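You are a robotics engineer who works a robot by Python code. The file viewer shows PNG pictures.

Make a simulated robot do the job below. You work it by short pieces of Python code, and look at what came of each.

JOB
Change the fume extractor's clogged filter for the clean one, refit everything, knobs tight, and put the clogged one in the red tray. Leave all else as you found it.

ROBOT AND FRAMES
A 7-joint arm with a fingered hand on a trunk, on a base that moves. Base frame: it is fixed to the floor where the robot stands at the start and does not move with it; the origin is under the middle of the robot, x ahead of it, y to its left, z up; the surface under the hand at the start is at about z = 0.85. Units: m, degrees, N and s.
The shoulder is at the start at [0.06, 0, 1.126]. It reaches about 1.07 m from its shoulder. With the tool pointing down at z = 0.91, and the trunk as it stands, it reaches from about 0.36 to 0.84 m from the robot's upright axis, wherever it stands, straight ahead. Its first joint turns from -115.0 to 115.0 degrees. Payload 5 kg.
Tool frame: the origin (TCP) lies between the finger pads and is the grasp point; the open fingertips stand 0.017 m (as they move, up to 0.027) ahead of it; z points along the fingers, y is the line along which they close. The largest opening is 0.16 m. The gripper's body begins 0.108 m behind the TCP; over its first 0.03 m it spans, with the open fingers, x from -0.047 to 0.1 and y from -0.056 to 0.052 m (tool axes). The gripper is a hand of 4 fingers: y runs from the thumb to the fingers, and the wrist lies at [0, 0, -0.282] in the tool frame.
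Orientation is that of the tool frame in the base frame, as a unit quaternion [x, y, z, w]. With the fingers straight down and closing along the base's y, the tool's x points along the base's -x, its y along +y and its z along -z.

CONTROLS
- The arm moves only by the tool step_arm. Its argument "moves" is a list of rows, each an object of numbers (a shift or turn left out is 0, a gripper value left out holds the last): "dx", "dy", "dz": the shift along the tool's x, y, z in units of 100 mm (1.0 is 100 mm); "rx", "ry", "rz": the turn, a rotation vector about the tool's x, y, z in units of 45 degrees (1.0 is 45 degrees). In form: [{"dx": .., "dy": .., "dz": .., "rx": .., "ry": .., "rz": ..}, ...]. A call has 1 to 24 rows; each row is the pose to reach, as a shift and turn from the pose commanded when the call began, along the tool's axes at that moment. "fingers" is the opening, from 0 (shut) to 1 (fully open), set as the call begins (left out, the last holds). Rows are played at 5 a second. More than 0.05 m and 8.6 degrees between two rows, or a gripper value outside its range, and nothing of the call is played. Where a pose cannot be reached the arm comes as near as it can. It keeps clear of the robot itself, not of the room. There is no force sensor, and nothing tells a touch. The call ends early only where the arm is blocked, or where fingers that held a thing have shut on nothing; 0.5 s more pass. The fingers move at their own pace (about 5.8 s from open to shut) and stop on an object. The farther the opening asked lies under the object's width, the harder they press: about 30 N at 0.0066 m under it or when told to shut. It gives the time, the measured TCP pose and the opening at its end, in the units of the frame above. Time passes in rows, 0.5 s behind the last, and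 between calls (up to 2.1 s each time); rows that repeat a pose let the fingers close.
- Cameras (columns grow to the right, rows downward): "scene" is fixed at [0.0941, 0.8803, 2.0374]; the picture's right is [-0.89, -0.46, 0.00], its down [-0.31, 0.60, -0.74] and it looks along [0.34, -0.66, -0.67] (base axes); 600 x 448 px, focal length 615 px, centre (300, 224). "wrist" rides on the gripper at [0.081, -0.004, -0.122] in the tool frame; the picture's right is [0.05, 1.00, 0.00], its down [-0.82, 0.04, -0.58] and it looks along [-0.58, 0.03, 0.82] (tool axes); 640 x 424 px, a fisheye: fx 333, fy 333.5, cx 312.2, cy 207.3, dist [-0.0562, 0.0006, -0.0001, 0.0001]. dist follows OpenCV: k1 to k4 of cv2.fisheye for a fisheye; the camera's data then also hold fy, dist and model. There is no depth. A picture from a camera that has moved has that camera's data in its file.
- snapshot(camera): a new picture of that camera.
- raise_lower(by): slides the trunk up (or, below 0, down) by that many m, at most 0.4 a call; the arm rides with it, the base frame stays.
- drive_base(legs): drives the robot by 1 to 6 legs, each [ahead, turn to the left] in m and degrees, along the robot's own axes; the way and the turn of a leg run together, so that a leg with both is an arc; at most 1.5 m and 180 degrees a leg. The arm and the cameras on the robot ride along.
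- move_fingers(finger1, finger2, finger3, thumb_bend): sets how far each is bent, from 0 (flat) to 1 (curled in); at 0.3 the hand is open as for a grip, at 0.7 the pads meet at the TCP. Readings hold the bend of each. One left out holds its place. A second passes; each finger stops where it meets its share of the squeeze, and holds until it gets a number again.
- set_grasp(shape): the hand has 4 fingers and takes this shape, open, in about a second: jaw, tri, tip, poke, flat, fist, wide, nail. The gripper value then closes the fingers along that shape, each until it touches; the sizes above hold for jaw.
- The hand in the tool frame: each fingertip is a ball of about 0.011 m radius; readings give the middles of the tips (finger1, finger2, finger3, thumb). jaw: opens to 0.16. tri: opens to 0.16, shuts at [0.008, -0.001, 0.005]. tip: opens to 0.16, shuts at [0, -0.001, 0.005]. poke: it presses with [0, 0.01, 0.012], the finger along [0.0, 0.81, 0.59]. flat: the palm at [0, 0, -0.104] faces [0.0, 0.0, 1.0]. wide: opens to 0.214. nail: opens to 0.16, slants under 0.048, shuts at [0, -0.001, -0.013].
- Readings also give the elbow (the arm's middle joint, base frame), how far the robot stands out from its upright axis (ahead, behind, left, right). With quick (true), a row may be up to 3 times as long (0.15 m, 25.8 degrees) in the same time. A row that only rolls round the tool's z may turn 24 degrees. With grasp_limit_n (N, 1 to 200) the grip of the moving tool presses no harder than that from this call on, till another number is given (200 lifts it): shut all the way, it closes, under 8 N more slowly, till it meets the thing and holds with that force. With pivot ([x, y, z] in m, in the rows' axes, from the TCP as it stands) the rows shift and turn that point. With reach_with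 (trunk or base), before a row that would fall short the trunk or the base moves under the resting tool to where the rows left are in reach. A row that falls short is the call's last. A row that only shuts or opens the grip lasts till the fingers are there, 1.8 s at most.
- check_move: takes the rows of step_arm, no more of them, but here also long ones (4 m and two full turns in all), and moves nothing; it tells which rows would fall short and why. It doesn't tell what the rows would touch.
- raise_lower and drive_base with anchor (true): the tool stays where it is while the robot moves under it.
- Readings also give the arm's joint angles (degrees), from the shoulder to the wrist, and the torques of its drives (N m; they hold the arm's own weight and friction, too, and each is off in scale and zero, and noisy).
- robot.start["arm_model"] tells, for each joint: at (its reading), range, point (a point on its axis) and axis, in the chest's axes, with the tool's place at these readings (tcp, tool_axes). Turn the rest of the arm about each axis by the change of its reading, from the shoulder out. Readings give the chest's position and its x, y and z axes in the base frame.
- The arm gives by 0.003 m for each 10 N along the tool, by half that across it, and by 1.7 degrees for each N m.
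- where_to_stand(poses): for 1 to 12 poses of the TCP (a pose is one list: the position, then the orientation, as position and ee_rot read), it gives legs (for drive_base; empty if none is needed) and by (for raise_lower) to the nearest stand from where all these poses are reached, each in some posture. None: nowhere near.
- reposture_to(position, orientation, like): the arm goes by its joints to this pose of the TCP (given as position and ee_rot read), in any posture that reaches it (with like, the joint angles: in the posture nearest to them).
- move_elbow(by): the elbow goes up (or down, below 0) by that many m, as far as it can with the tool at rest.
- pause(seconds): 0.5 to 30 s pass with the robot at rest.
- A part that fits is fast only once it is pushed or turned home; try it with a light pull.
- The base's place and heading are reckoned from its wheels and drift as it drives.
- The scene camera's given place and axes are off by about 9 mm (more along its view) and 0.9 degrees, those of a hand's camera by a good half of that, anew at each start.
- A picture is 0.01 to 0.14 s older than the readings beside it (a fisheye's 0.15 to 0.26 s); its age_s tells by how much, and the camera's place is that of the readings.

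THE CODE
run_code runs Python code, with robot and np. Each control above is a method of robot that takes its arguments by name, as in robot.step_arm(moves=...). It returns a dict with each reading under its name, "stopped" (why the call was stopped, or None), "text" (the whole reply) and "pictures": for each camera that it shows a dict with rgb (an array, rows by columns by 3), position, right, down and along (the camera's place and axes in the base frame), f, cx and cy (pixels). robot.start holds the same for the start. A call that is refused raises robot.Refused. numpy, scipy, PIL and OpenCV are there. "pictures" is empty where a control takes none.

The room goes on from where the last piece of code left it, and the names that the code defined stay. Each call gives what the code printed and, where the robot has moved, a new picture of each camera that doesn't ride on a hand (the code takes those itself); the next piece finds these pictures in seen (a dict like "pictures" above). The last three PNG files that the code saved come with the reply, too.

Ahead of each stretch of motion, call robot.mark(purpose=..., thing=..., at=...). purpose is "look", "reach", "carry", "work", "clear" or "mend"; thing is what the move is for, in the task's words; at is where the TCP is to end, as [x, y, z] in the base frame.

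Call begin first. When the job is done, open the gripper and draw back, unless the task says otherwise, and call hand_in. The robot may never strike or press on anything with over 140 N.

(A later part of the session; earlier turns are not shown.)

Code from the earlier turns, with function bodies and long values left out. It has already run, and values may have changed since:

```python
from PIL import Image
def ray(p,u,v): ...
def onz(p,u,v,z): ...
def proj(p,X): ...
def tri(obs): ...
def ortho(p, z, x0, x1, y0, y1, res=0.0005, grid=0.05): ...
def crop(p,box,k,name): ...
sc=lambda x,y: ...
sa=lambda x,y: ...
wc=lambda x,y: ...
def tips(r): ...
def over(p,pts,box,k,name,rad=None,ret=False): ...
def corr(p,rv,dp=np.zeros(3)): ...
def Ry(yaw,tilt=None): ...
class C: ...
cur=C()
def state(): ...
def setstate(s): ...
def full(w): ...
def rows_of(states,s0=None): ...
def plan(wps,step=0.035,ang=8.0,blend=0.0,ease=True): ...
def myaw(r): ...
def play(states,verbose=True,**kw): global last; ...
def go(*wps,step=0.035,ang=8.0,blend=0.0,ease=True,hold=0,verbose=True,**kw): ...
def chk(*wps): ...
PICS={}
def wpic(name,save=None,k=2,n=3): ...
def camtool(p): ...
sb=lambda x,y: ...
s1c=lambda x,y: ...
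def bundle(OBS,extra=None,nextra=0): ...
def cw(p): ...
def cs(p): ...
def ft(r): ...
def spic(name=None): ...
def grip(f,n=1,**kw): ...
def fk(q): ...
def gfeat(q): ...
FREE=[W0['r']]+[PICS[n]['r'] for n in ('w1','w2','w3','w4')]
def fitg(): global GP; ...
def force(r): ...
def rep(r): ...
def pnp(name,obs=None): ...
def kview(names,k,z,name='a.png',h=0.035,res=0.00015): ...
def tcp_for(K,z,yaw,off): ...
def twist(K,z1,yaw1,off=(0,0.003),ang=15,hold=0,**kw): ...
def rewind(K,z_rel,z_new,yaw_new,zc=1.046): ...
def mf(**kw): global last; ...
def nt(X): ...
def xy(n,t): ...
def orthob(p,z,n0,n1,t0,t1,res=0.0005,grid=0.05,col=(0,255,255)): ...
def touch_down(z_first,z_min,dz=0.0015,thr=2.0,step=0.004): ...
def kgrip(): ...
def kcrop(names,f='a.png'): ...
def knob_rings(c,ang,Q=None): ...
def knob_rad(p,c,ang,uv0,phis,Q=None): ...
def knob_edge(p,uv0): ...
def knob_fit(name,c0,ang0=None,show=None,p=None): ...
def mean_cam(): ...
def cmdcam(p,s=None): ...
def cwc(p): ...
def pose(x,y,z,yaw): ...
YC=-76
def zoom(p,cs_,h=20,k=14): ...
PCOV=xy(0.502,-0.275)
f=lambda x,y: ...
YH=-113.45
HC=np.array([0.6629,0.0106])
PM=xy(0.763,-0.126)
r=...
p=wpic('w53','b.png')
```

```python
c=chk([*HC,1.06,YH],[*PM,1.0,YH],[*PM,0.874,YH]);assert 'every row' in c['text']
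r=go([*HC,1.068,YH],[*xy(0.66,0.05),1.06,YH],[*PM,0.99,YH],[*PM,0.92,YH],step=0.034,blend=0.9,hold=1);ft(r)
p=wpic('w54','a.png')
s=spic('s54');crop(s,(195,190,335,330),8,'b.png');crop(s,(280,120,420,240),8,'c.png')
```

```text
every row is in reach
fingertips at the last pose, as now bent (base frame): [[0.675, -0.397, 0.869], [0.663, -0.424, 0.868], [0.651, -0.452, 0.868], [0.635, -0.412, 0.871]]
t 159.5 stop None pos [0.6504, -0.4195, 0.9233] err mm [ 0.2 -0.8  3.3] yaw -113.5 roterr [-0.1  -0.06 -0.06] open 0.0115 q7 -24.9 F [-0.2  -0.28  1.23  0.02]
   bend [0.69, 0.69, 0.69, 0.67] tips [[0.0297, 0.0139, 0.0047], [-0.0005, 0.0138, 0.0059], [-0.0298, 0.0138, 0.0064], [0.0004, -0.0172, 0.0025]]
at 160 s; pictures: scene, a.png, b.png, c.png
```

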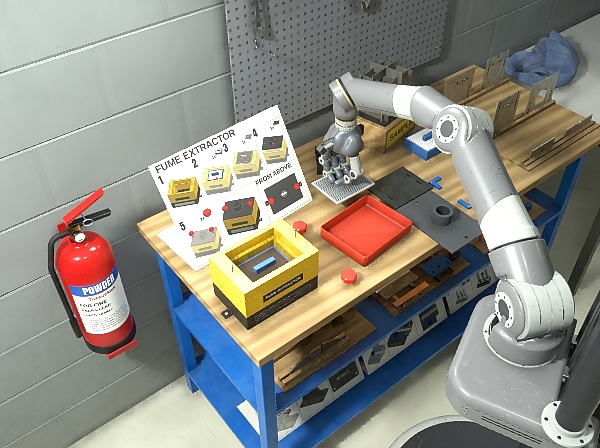

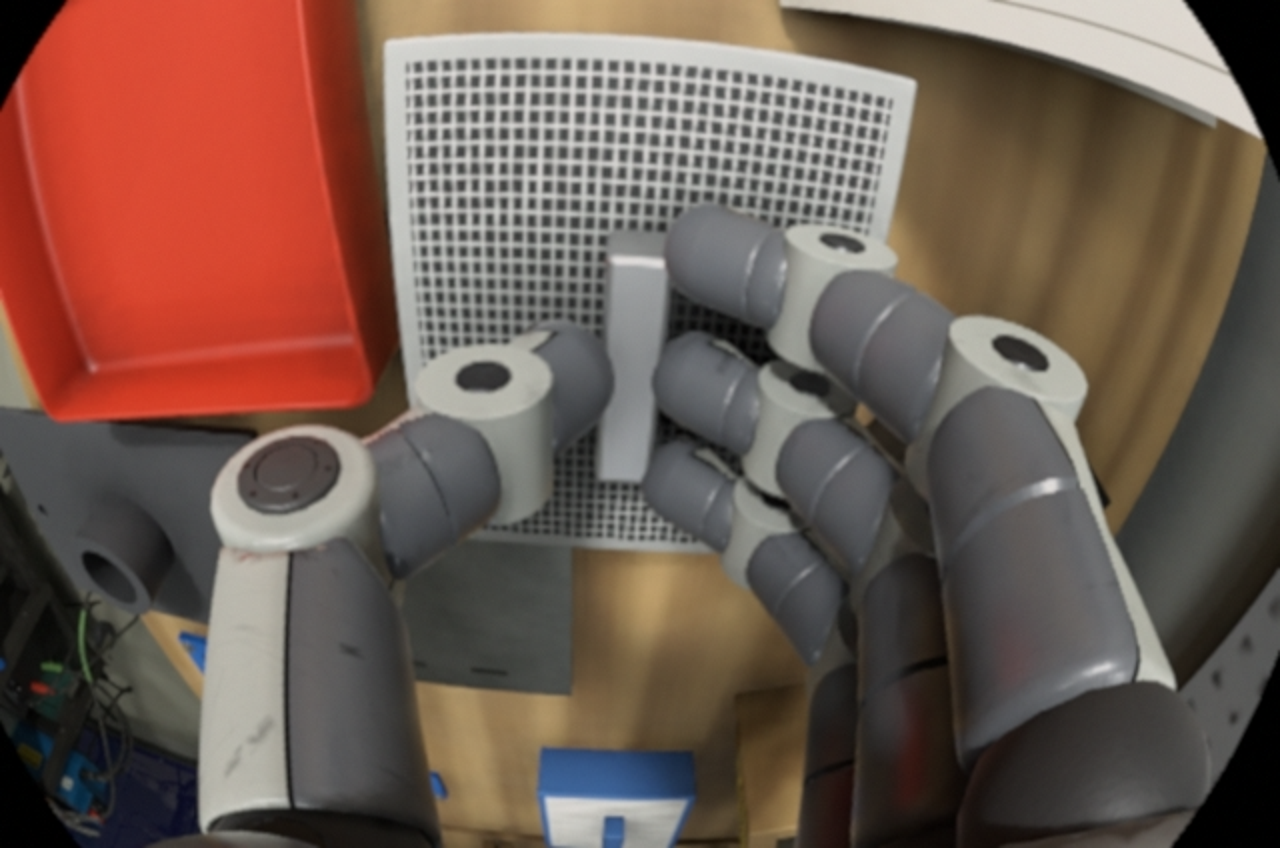

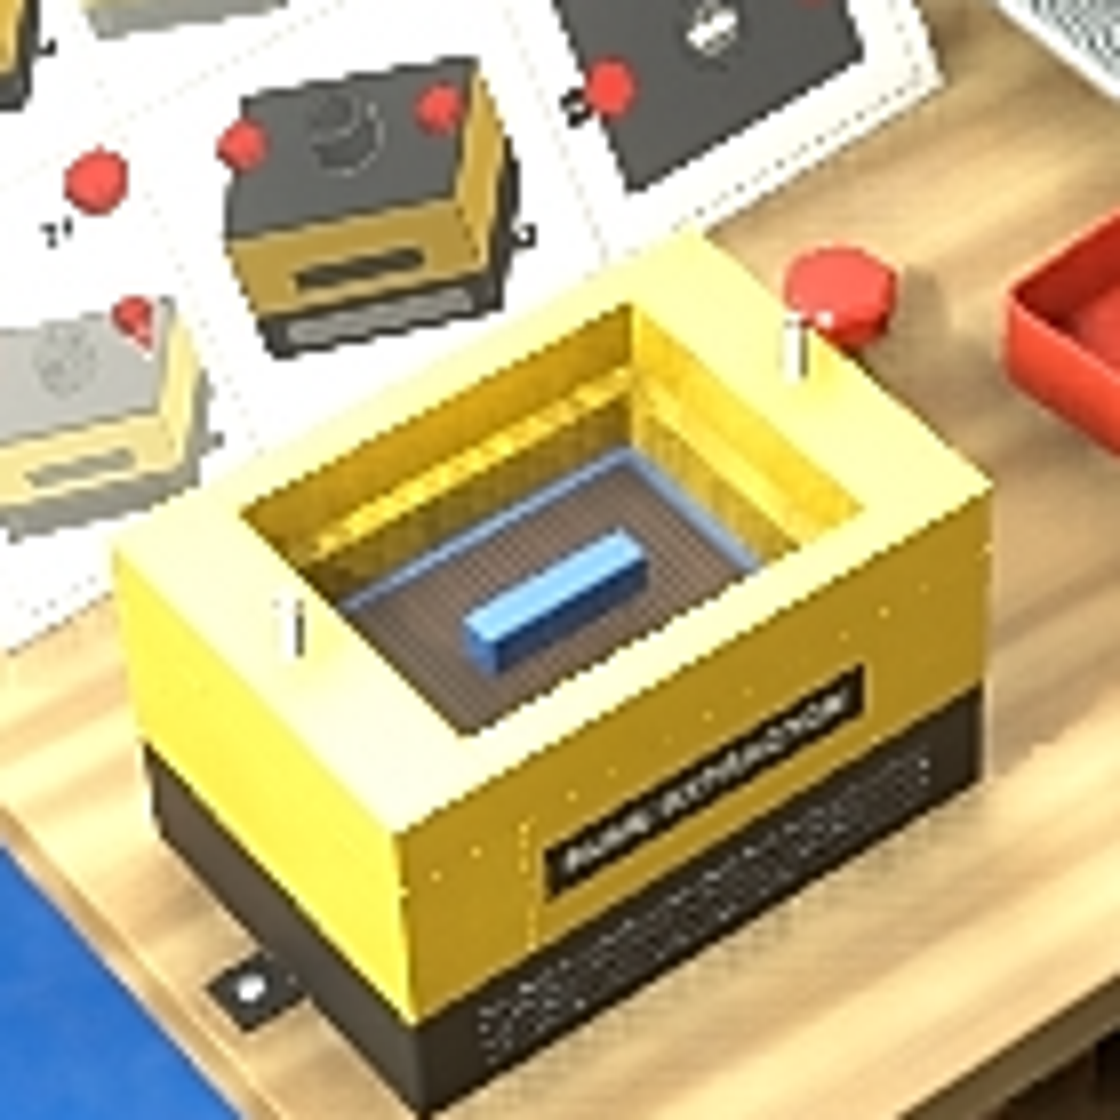

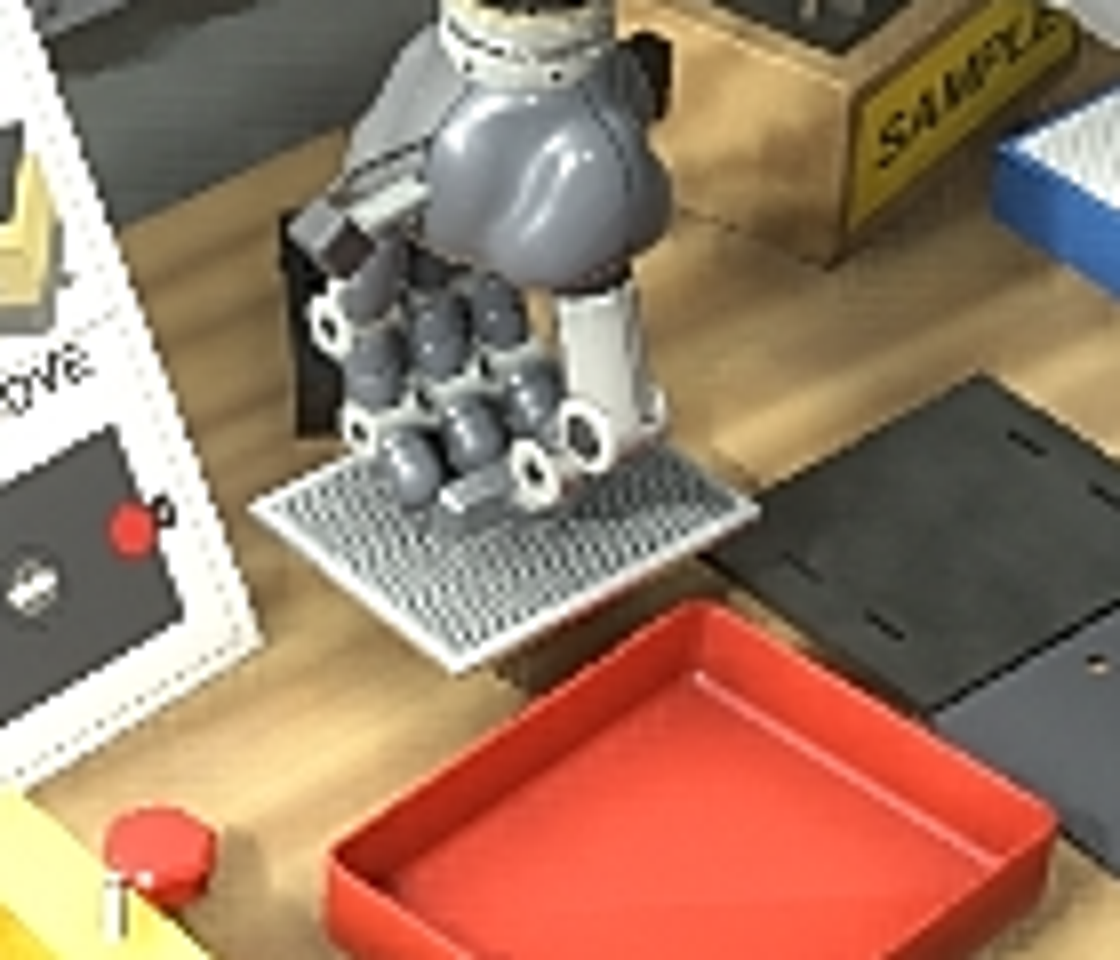

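```python
p=cwc(PICS['w54'])
print('mesh',nt(onz(p,*wc(385,42),0.9005)),nt(onz(p,*wc(917,82),0.9005)),nt(onz(p,*wc(620,549),0.9005)),'card',nt(onz(p,*wc(782,6),0.853)),'tray',nt(onz(p,*wc(372,398),0.889)))
r=go([*PM,0.881,YH],step=0.014,ease=True)
ok=touch_down(0.8745,0.868,thr=2.5);print(ok);ZM=cur.p[2]
wpic('w55')
robot.mark(purpose='clear',thing='mesh screen',at=[*PM,0.92])
r=grip(0.16);p=wpic('w56','a.png');FREE.append(p['r']);fitg()
s=cs(PICS['s54'])
Image.fromarray(np.vstack([np.hstack([orthob(s,z,0.50,0.71,0.14,0.41,0.0004,0.02) for z in zz]) for zz in((0.991,0.965),(0.96,0.94))])).save('b.png')
# finger joint caps in the tool frame
def intool(p,u,v,x):
    o,d=ray(cwc(p),u,v); s=p['cmd']; Rt=Ry(s[3],s[4:7]).inv(); o=Rt.apply(o-s[:3]); d=Rt.apply(d); return o+d*(x-o[0])/d[0]
for n,pts in(('w50',[(449,375,.014),(269,476,.016),(885,249,.043),(1054,363,.044)]),('w51',[(482,376,.014),(287,473,.016),(841,243,.043),(1018,352,.044)])):
    print(n,[intool(PICS[n],*wc(u,v),x) for u,v,x in pts])
print([intool(PICS['w50'],*wc(u,v),x) for u,v,x in [(384,386,.014),(190,500,.016),(935,268,.043),(1116,392,.044)]])
```

```text
mesh [ 0.7024 -0.0543] [ 0.8203 -0.0541] [ 0.7626 -0.2005] card [ 0.7975 -0.0409] tray [ 0.6861 -0.1566]
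t 160.7 stop None pos [0.6502, -0.4194, 0.8804] err mm [-0.  -0.7 -0.6] yaw -113.5 roterr [-0.1  -0.06 -0.06] open 0.0115 q7 -22.6 F [ 0.36 -0.01  1.26  0.  ]
t 161.4 stop None pos [0.651, -0.4183, 0.8795] err mm [0.8 0.4 5. ] yaw -113.5 roterr [-0.19 -0.13 -0.06] open 0.0115 q7 -22.2 F [ 1.74 -0.19 -5.44 -0.01]
True
t 162.6 stop None pos [0.6516, -0.4192, 0.8746] err mm [ 1.4 -0.5  0.1] yaw -113.5 roterr [-0.13 -0.22  0.04] open 0.0269 q7 -22.1 F [-0.04 -0.15 -0.56  0.01]
   bend [0.64, 0.64, 0.64, 0.63] tips [[0.0307, 0.0229, 0.006], [-0.0005, 0.0234, 0.0062], [-0.0305, 0.0232, 0.0063], [-0.0004, -0.0252, 0.0037]]
w50 [array([ 0.014 , -0.036 , -0.0246]), array([ 0.016 , -0.0573, -0.0577]), array([ 0.043 ,  0.0386, -0.0212]), array([ 0.044 ,  0.0516, -0.0589])]
w51 [array([ 0.014 , -0.0299, -0.0244]), array([ 0.016 , -0.0545, -0.0567]), array([ 0.043 ,  0.0302, -0.0215]), array([ 0.044 ,  0.0459, -0.0571])]
[array([ 0.014 , -0.0472, -0.0292]), array([ 0.016 , -0.069 , -0.0651]), array([ 0.043 ,  0.0462, -0.0271]), array([ 0.044 ,  0.0604, -0.0647])]
at 163 s; pictures: scene, a.png, b.png
```

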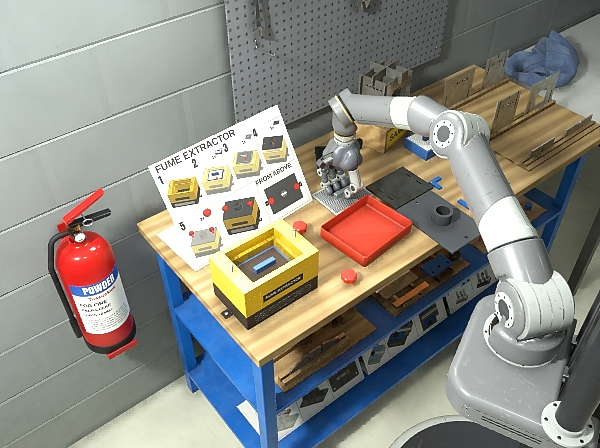

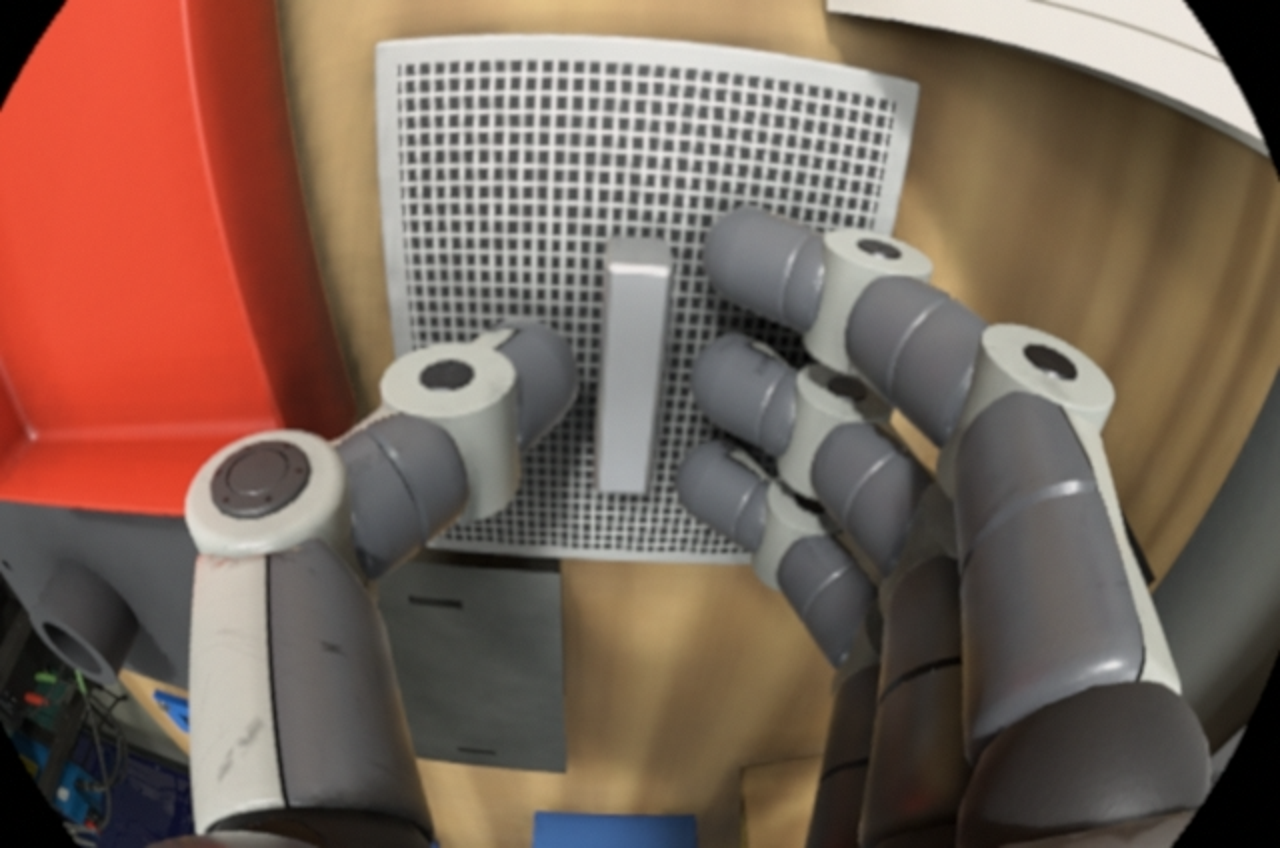

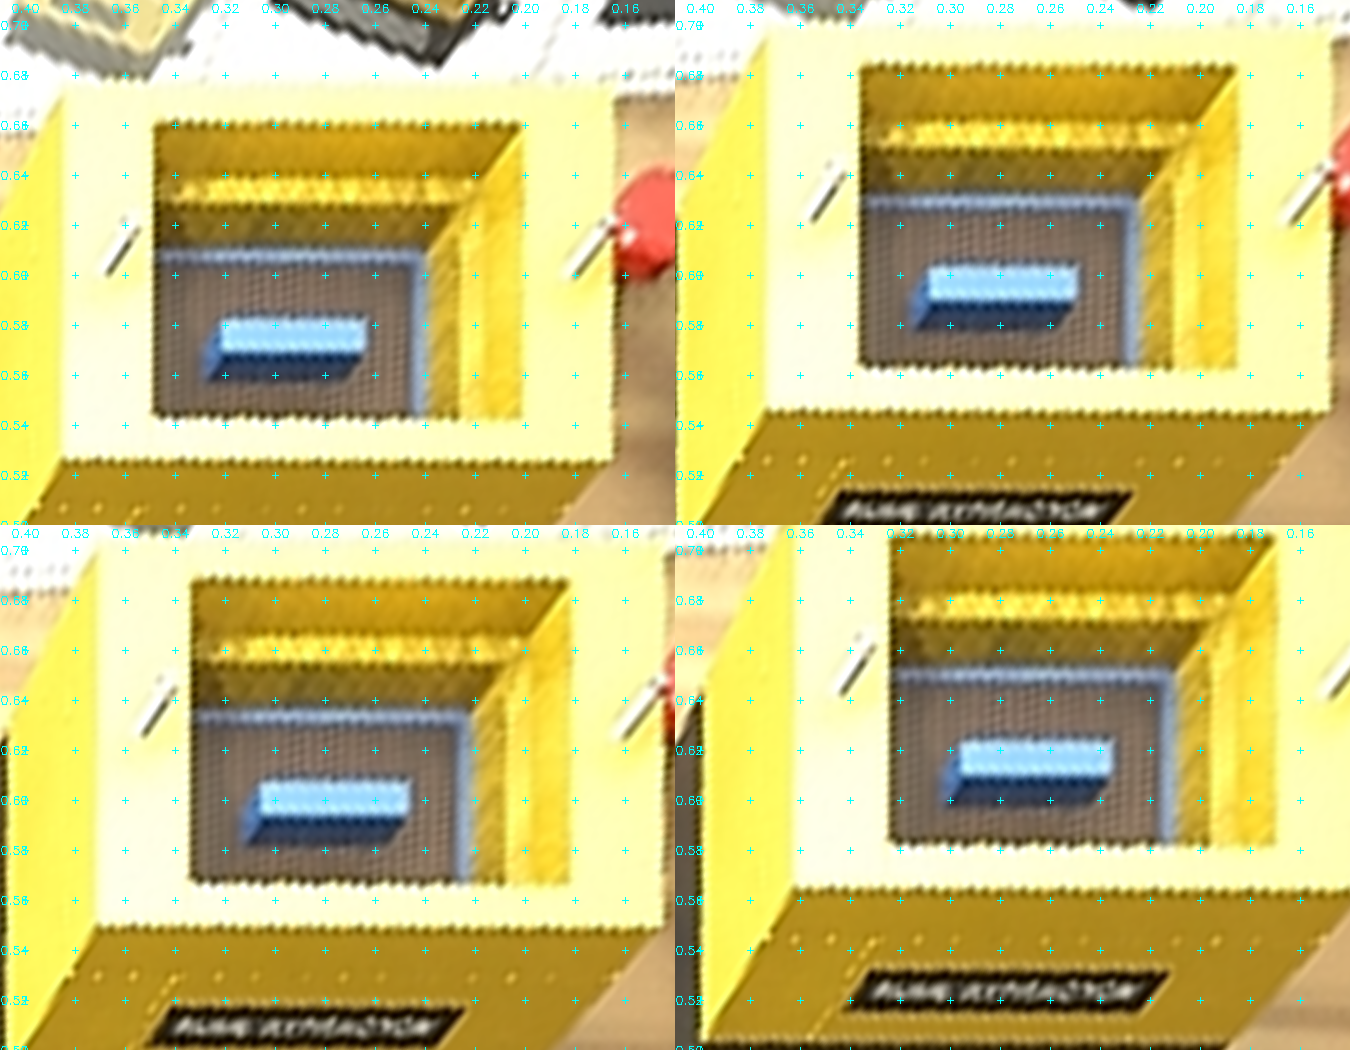

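```python
robot.mark(purpose='reach',thing='clogged filter',at=[*HC,0.9585])
r=go([*PM,0.99,YH],[*xy(0.66,0.05),1.06,YH],[*HC,1.06,YH],[*HC,1.0,YH],step=0.04,blend=0.8,hold=1);ft(r)
p=wpic('w57','a.png');FREE.append(p['r']);fitg()
Image.fromarray(np.vstack([np.hstack([orthob(cwc(p),z,0.50,0.71,0.14,0.41,0.0004,0.02) for z in zz]) for zz in((0.991,0.965),(0.958,0.94))])).save('b.png')
```

```text
t 166.3 stop None pos [0.6618, 0.0112, 1.0014] err mm [-1.1  0.6  1.4] yaw -113.5 roterr [-0.1  -0.06 -0.06] open 0.027 q7 19.7 F [-0.43  0.    0.07  0.04]
   bend [0.64, 0.64, 0.64, 0.63] tips [[0.0307, 0.0229, 0.006], [-0.0005, 0.0234, 0.0062], [-0.0305, 0.0232, 0.0063], [-0.0004, -0.0252, 0.0037]]
at 166 s; pictures: scene, a.png, b.png
```

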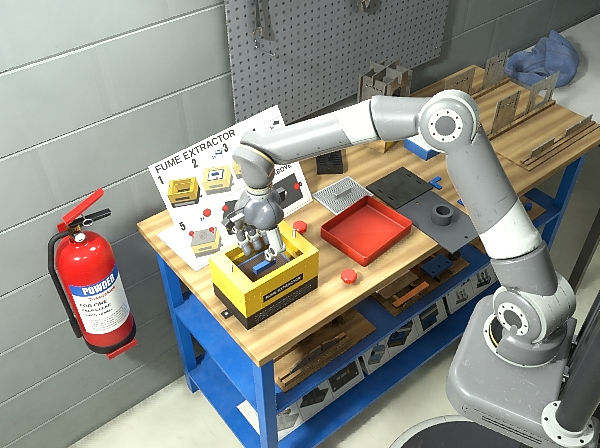

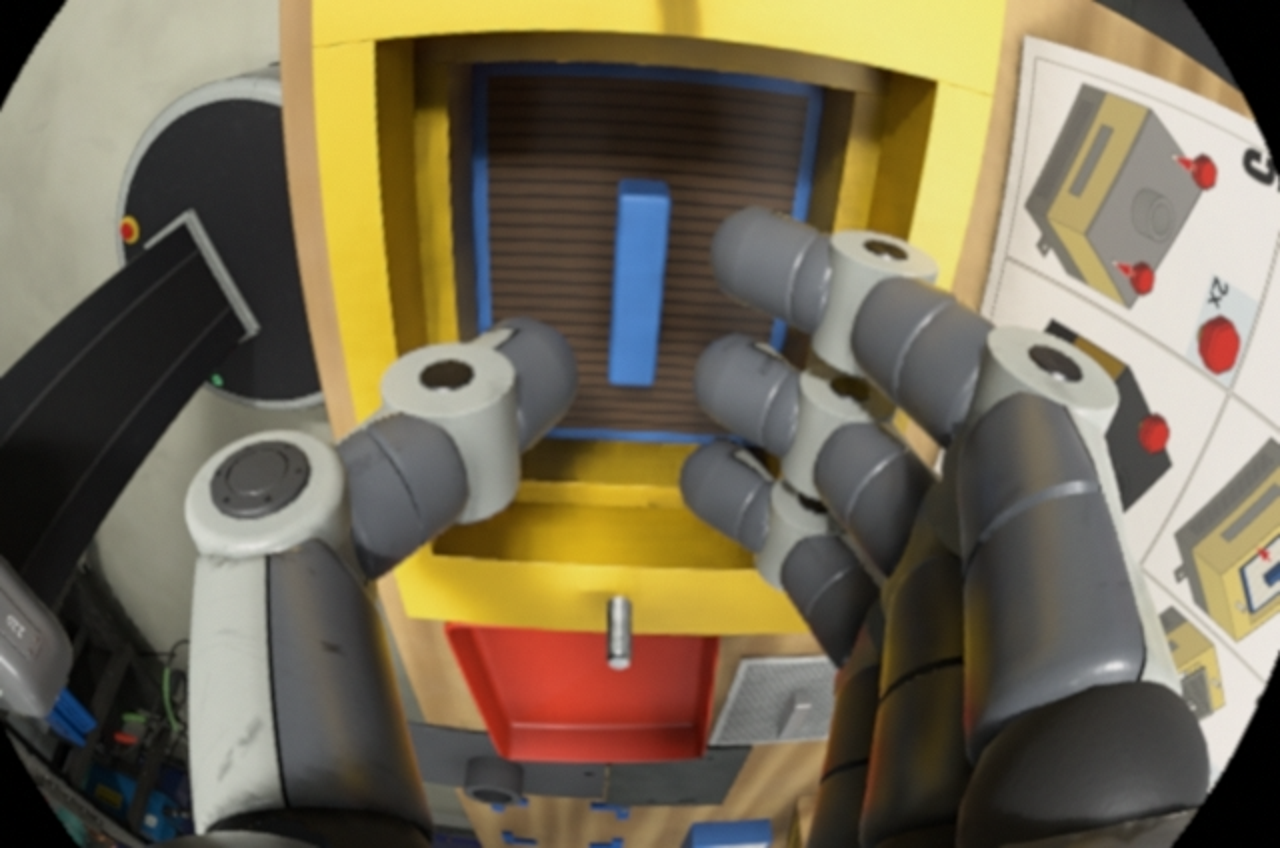

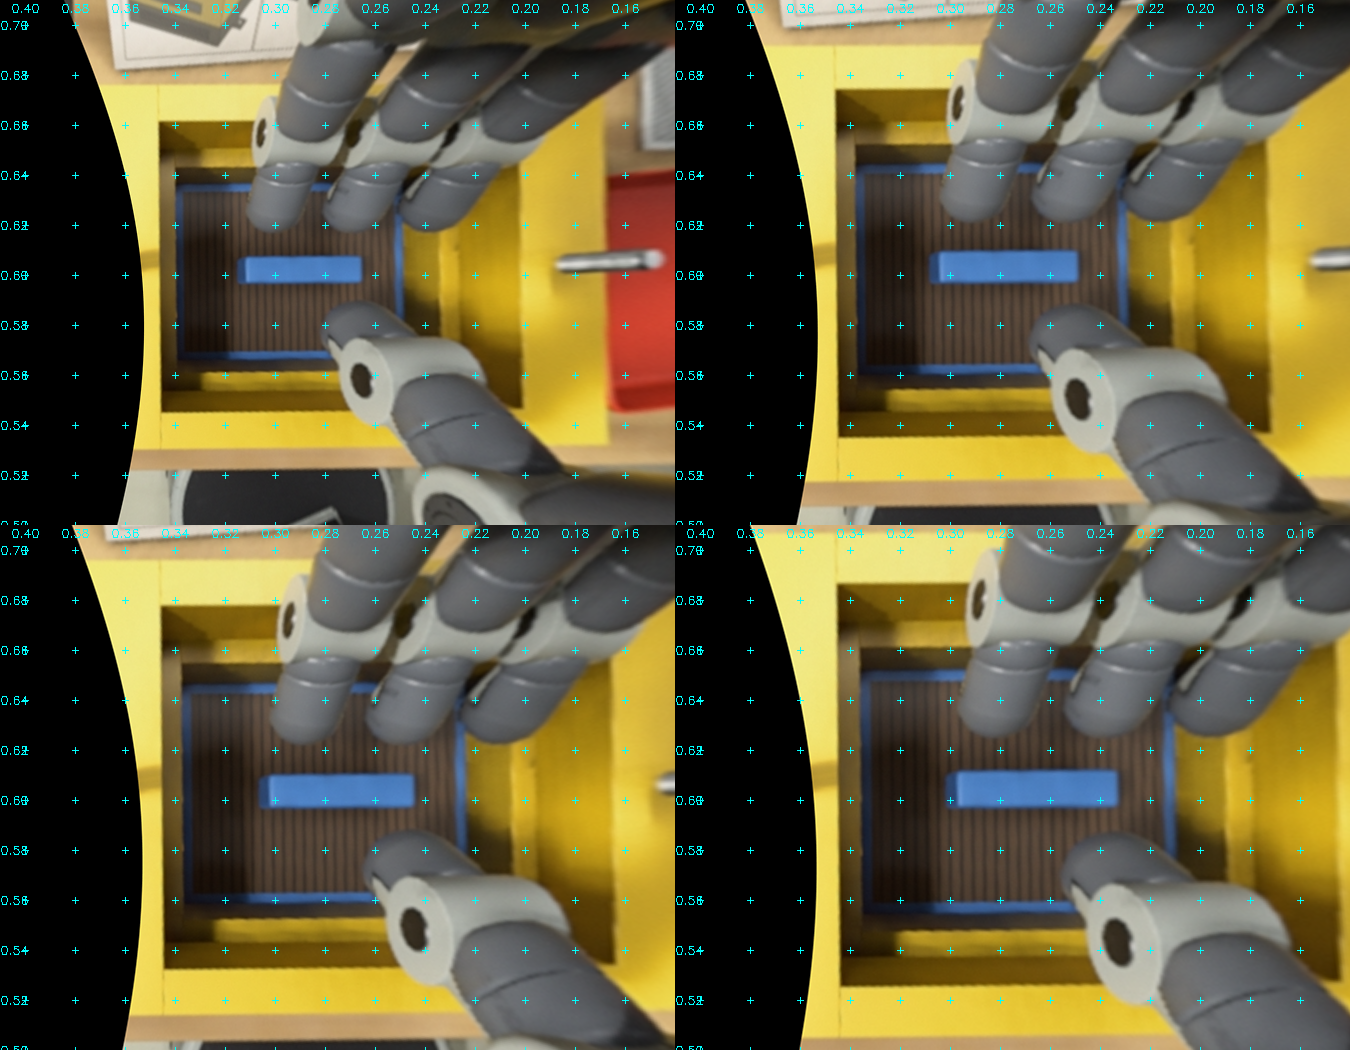

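```python
HF=xy(0.6048,0.2728)
r=go([*HF,0.958,YH],step=0.010,hold=1);ft(r)
p=wpic('w58','a.png')
if np.linalg.norm(force(r)[:3])<3:
    r=grip(0.0);wpic('w59','b.png')
```

```text
t 168.1 stop None pos [0.6629, 0.0102, 0.9595] err mm [-0.5  0.   1.5] yaw -113.5 roterr [0.   0.   0.04] open 0.0255 q7 22.8 F [-0.68  0.41 -1.34  0.09]
   bend [0.63, 0.64, 0.64, 0.64] tips [[0.0296, 0.0233, 0.0065], [-0.0005, 0.0234, 0.0062], [-0.0305, 0.0232, 0.0063], [0.0005, -0.026, 0.0042]]
t 169.6 stop None pos [0.6627, 0.0101, 0.9583] err mm [-0.7 -0.1  0.3] yaw -113.5 roterr [-0.13 -0.22  0.04] open 0.0103 q7 23.0 F [-0.19  0.25  1.72 -0.05]
   bend [0.68, 0.68, 0.68, 0.67] tips [[0.0299, 0.0153, 0.0062], [-0.0007, 0.0153, 0.0063], [-0.0302, 0.0152, 0.0056], [-0.0005, -0.016, 0.004]]
at 170 s; pictures: scene, a.png, b.png
```

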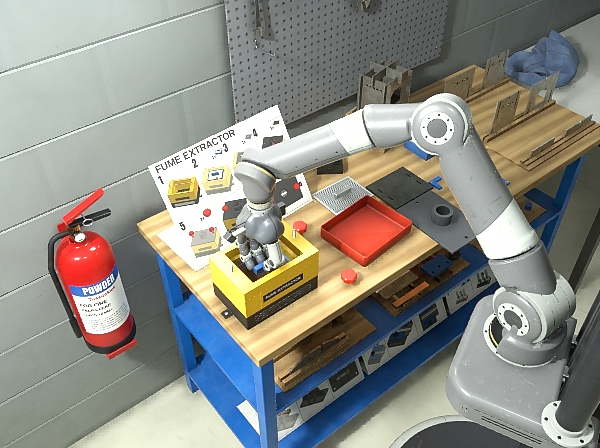

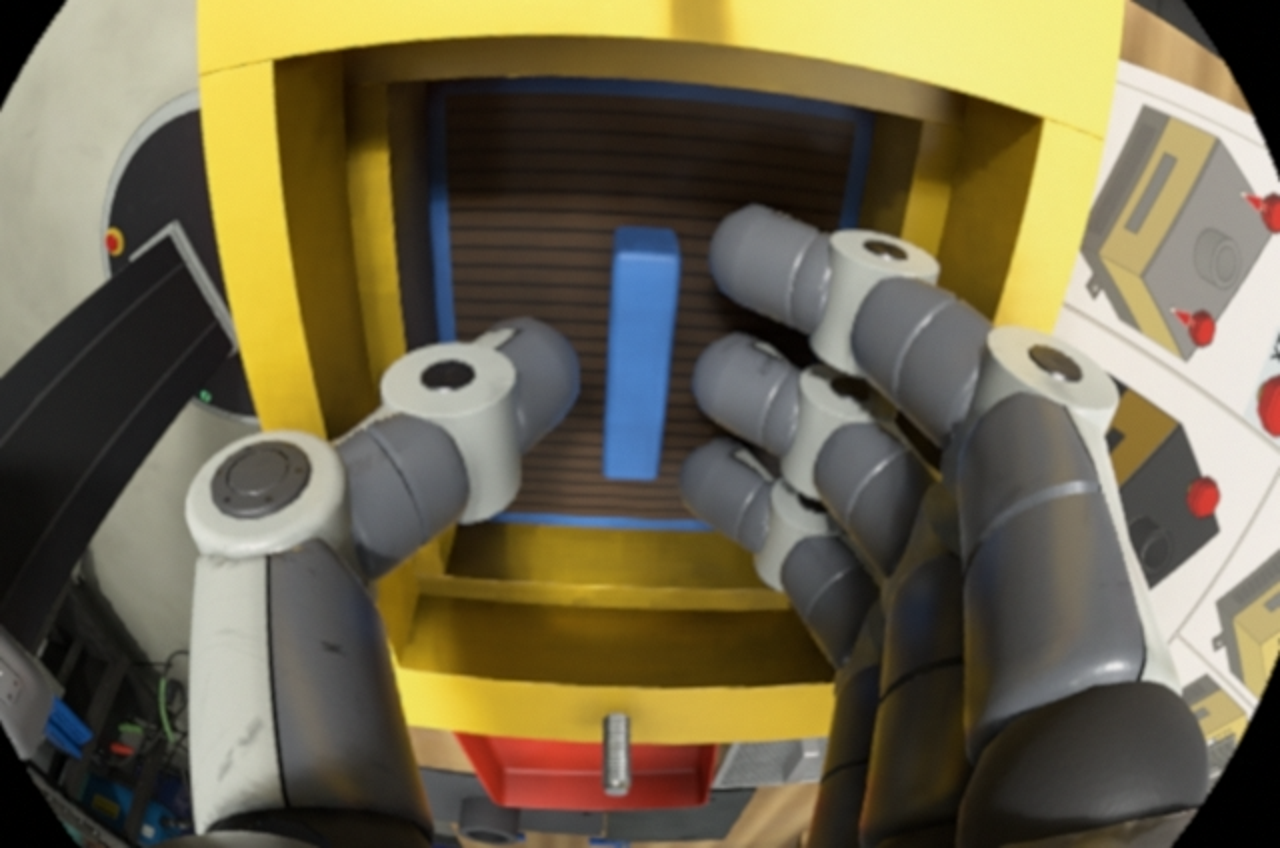

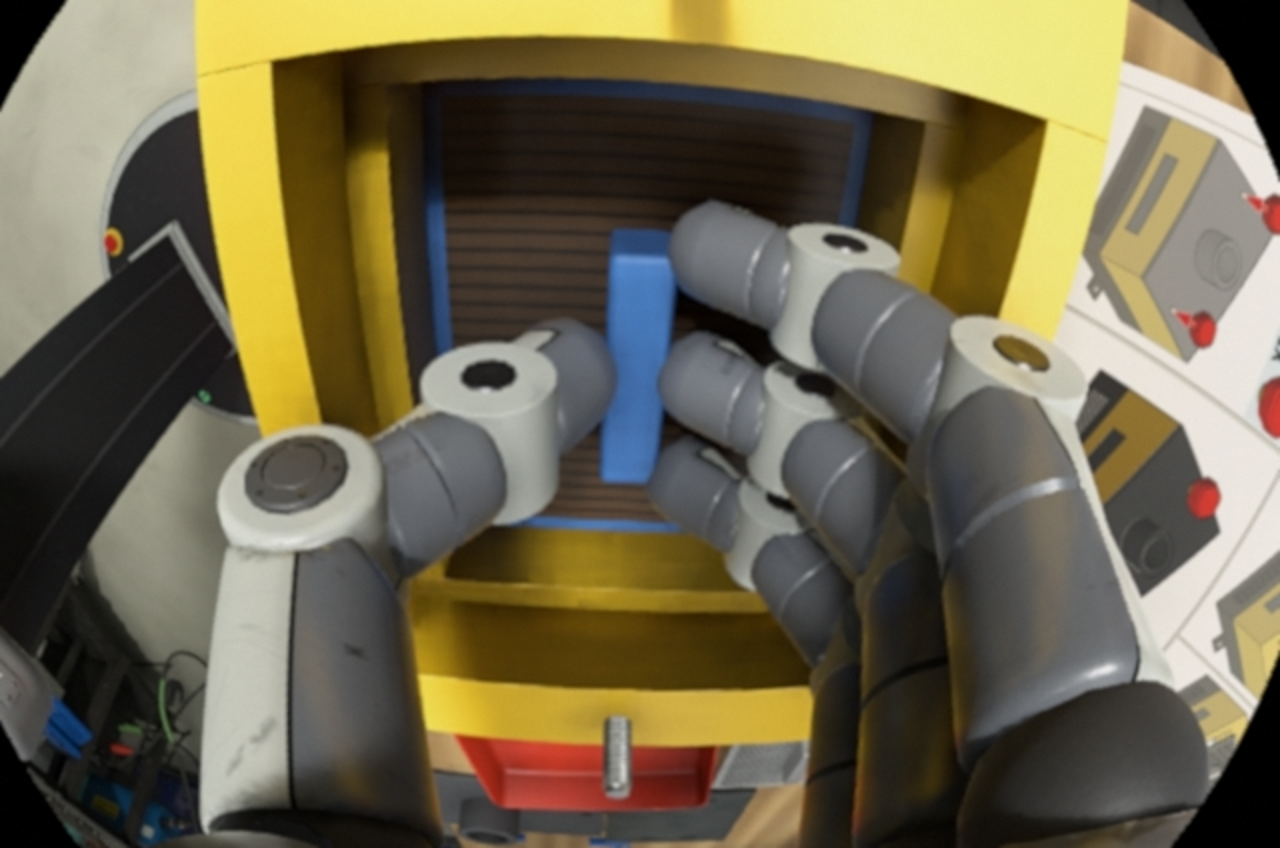

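```python
PT=xy(0.596,-0.0665)
robot.mark(purpose='carry',thing='clogged filter',at=[*PT,0.913])
r=go([*HF,0.968,YH],step=0.004,ease=False,hold=1);ft(r);wpic('w60')
if force(r)[2]<10:
    r=go([*HF,1.032,YH],step=0.010,ease=True,hold=1);ft(r)
p=wpic('w61','a.png')
crop(spic('s61'),(195,170,335,310),8,'c.png')
```

```text
t 170.6 stop None pos [0.6649, 0.0107, 0.9694] err mm [1.5 0.5 1.4] yaw -113.5 roterr [-0.13 -0.22  0.04] open 0.0104 q7 22.1 F [-0.7   0.18  1.87 -0.02]
   bend [0.68, 0.68, 0.68, 0.67] tips [[0.0299, 0.0153, 0.0062], [-0.0007, 0.0153, 0.0063], [-0.0302, 0.0152, 0.0056], [-0.0004, -0.0162, 0.0027]]
t 172.6 stop None pos [0.6642, 0.0103, 1.034] err mm [0.8 0.1 2. ] yaw -113.5 roterr [-0.13 -0.22  0.04] open 0.0104 q7 17.0 F [-0.12 -0.24  1.27  0.02]
   bend [0.68, 0.68, 0.68, 0.67] tips [[0.0299, 0.0153, 0.0062], [-0.0007, 0.0153, 0.0063], [-0.0302, 0.0152, 0.0056], [-0.0004, -0.0162, 0.0027]]
at 173 s; pictures: scene, a.png, c.png
```

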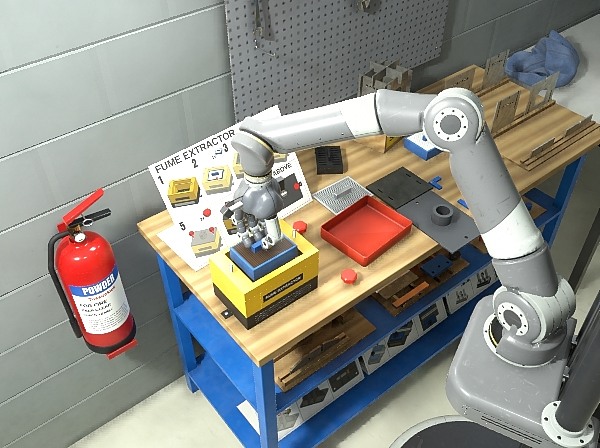

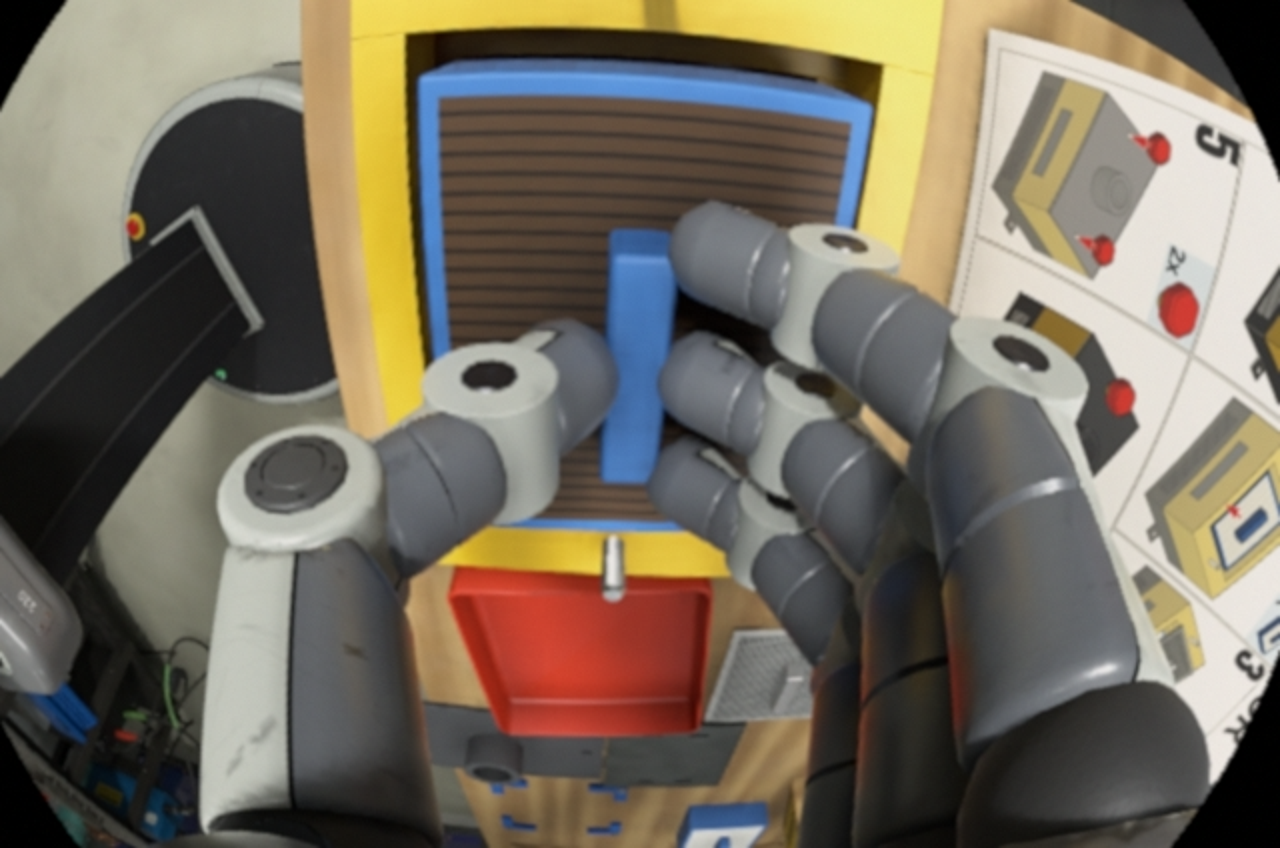

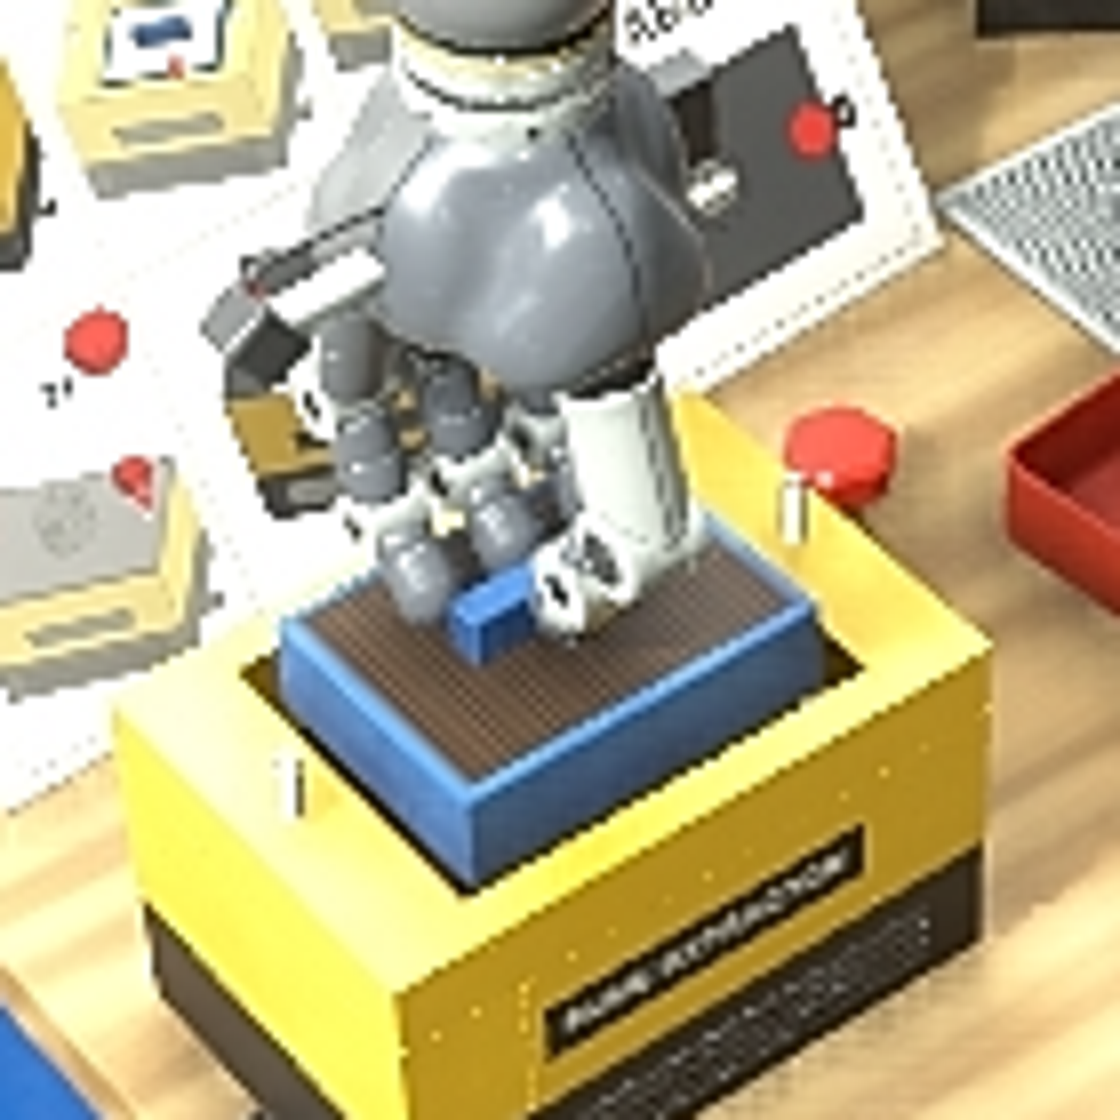

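```python
r=go([*HF,1.105,YH],[*xy(0.60,0.03),1.10,YH+4],[*PT,1.02,YH+5.5],[*PT,0.925,YH+5.5],step=0.03,blend=0.9,hold=1);ft(r)
p=wpic('w62','a.png')
s=spic('s62');crop(s,(195,190,335,330),8,'b.png');crop(s,(300,160,440,280),8,'c.png')
```

```text
t 176.8 stop None pos [0.5216, -0.298, 0.9242] err mm [ 1.  -0.3 -0.8] yaw -108.0 roterr [-0.03 -0.16 -0.03] open 0.0101 q7 -13.5 F [ 0.18 -0.13  1.73 -0.06]
   bend [0.68, 0.68, 0.68, 0.67] tips [[0.0299, 0.0153, 0.0062], [-0.0007, 0.0153, 0.0063], [-0.03, 0.0141, 0.006], [0.0, -0.016, 0.0039]]
at 177 s; pictures: scene, a.png, b.png, c.png
```

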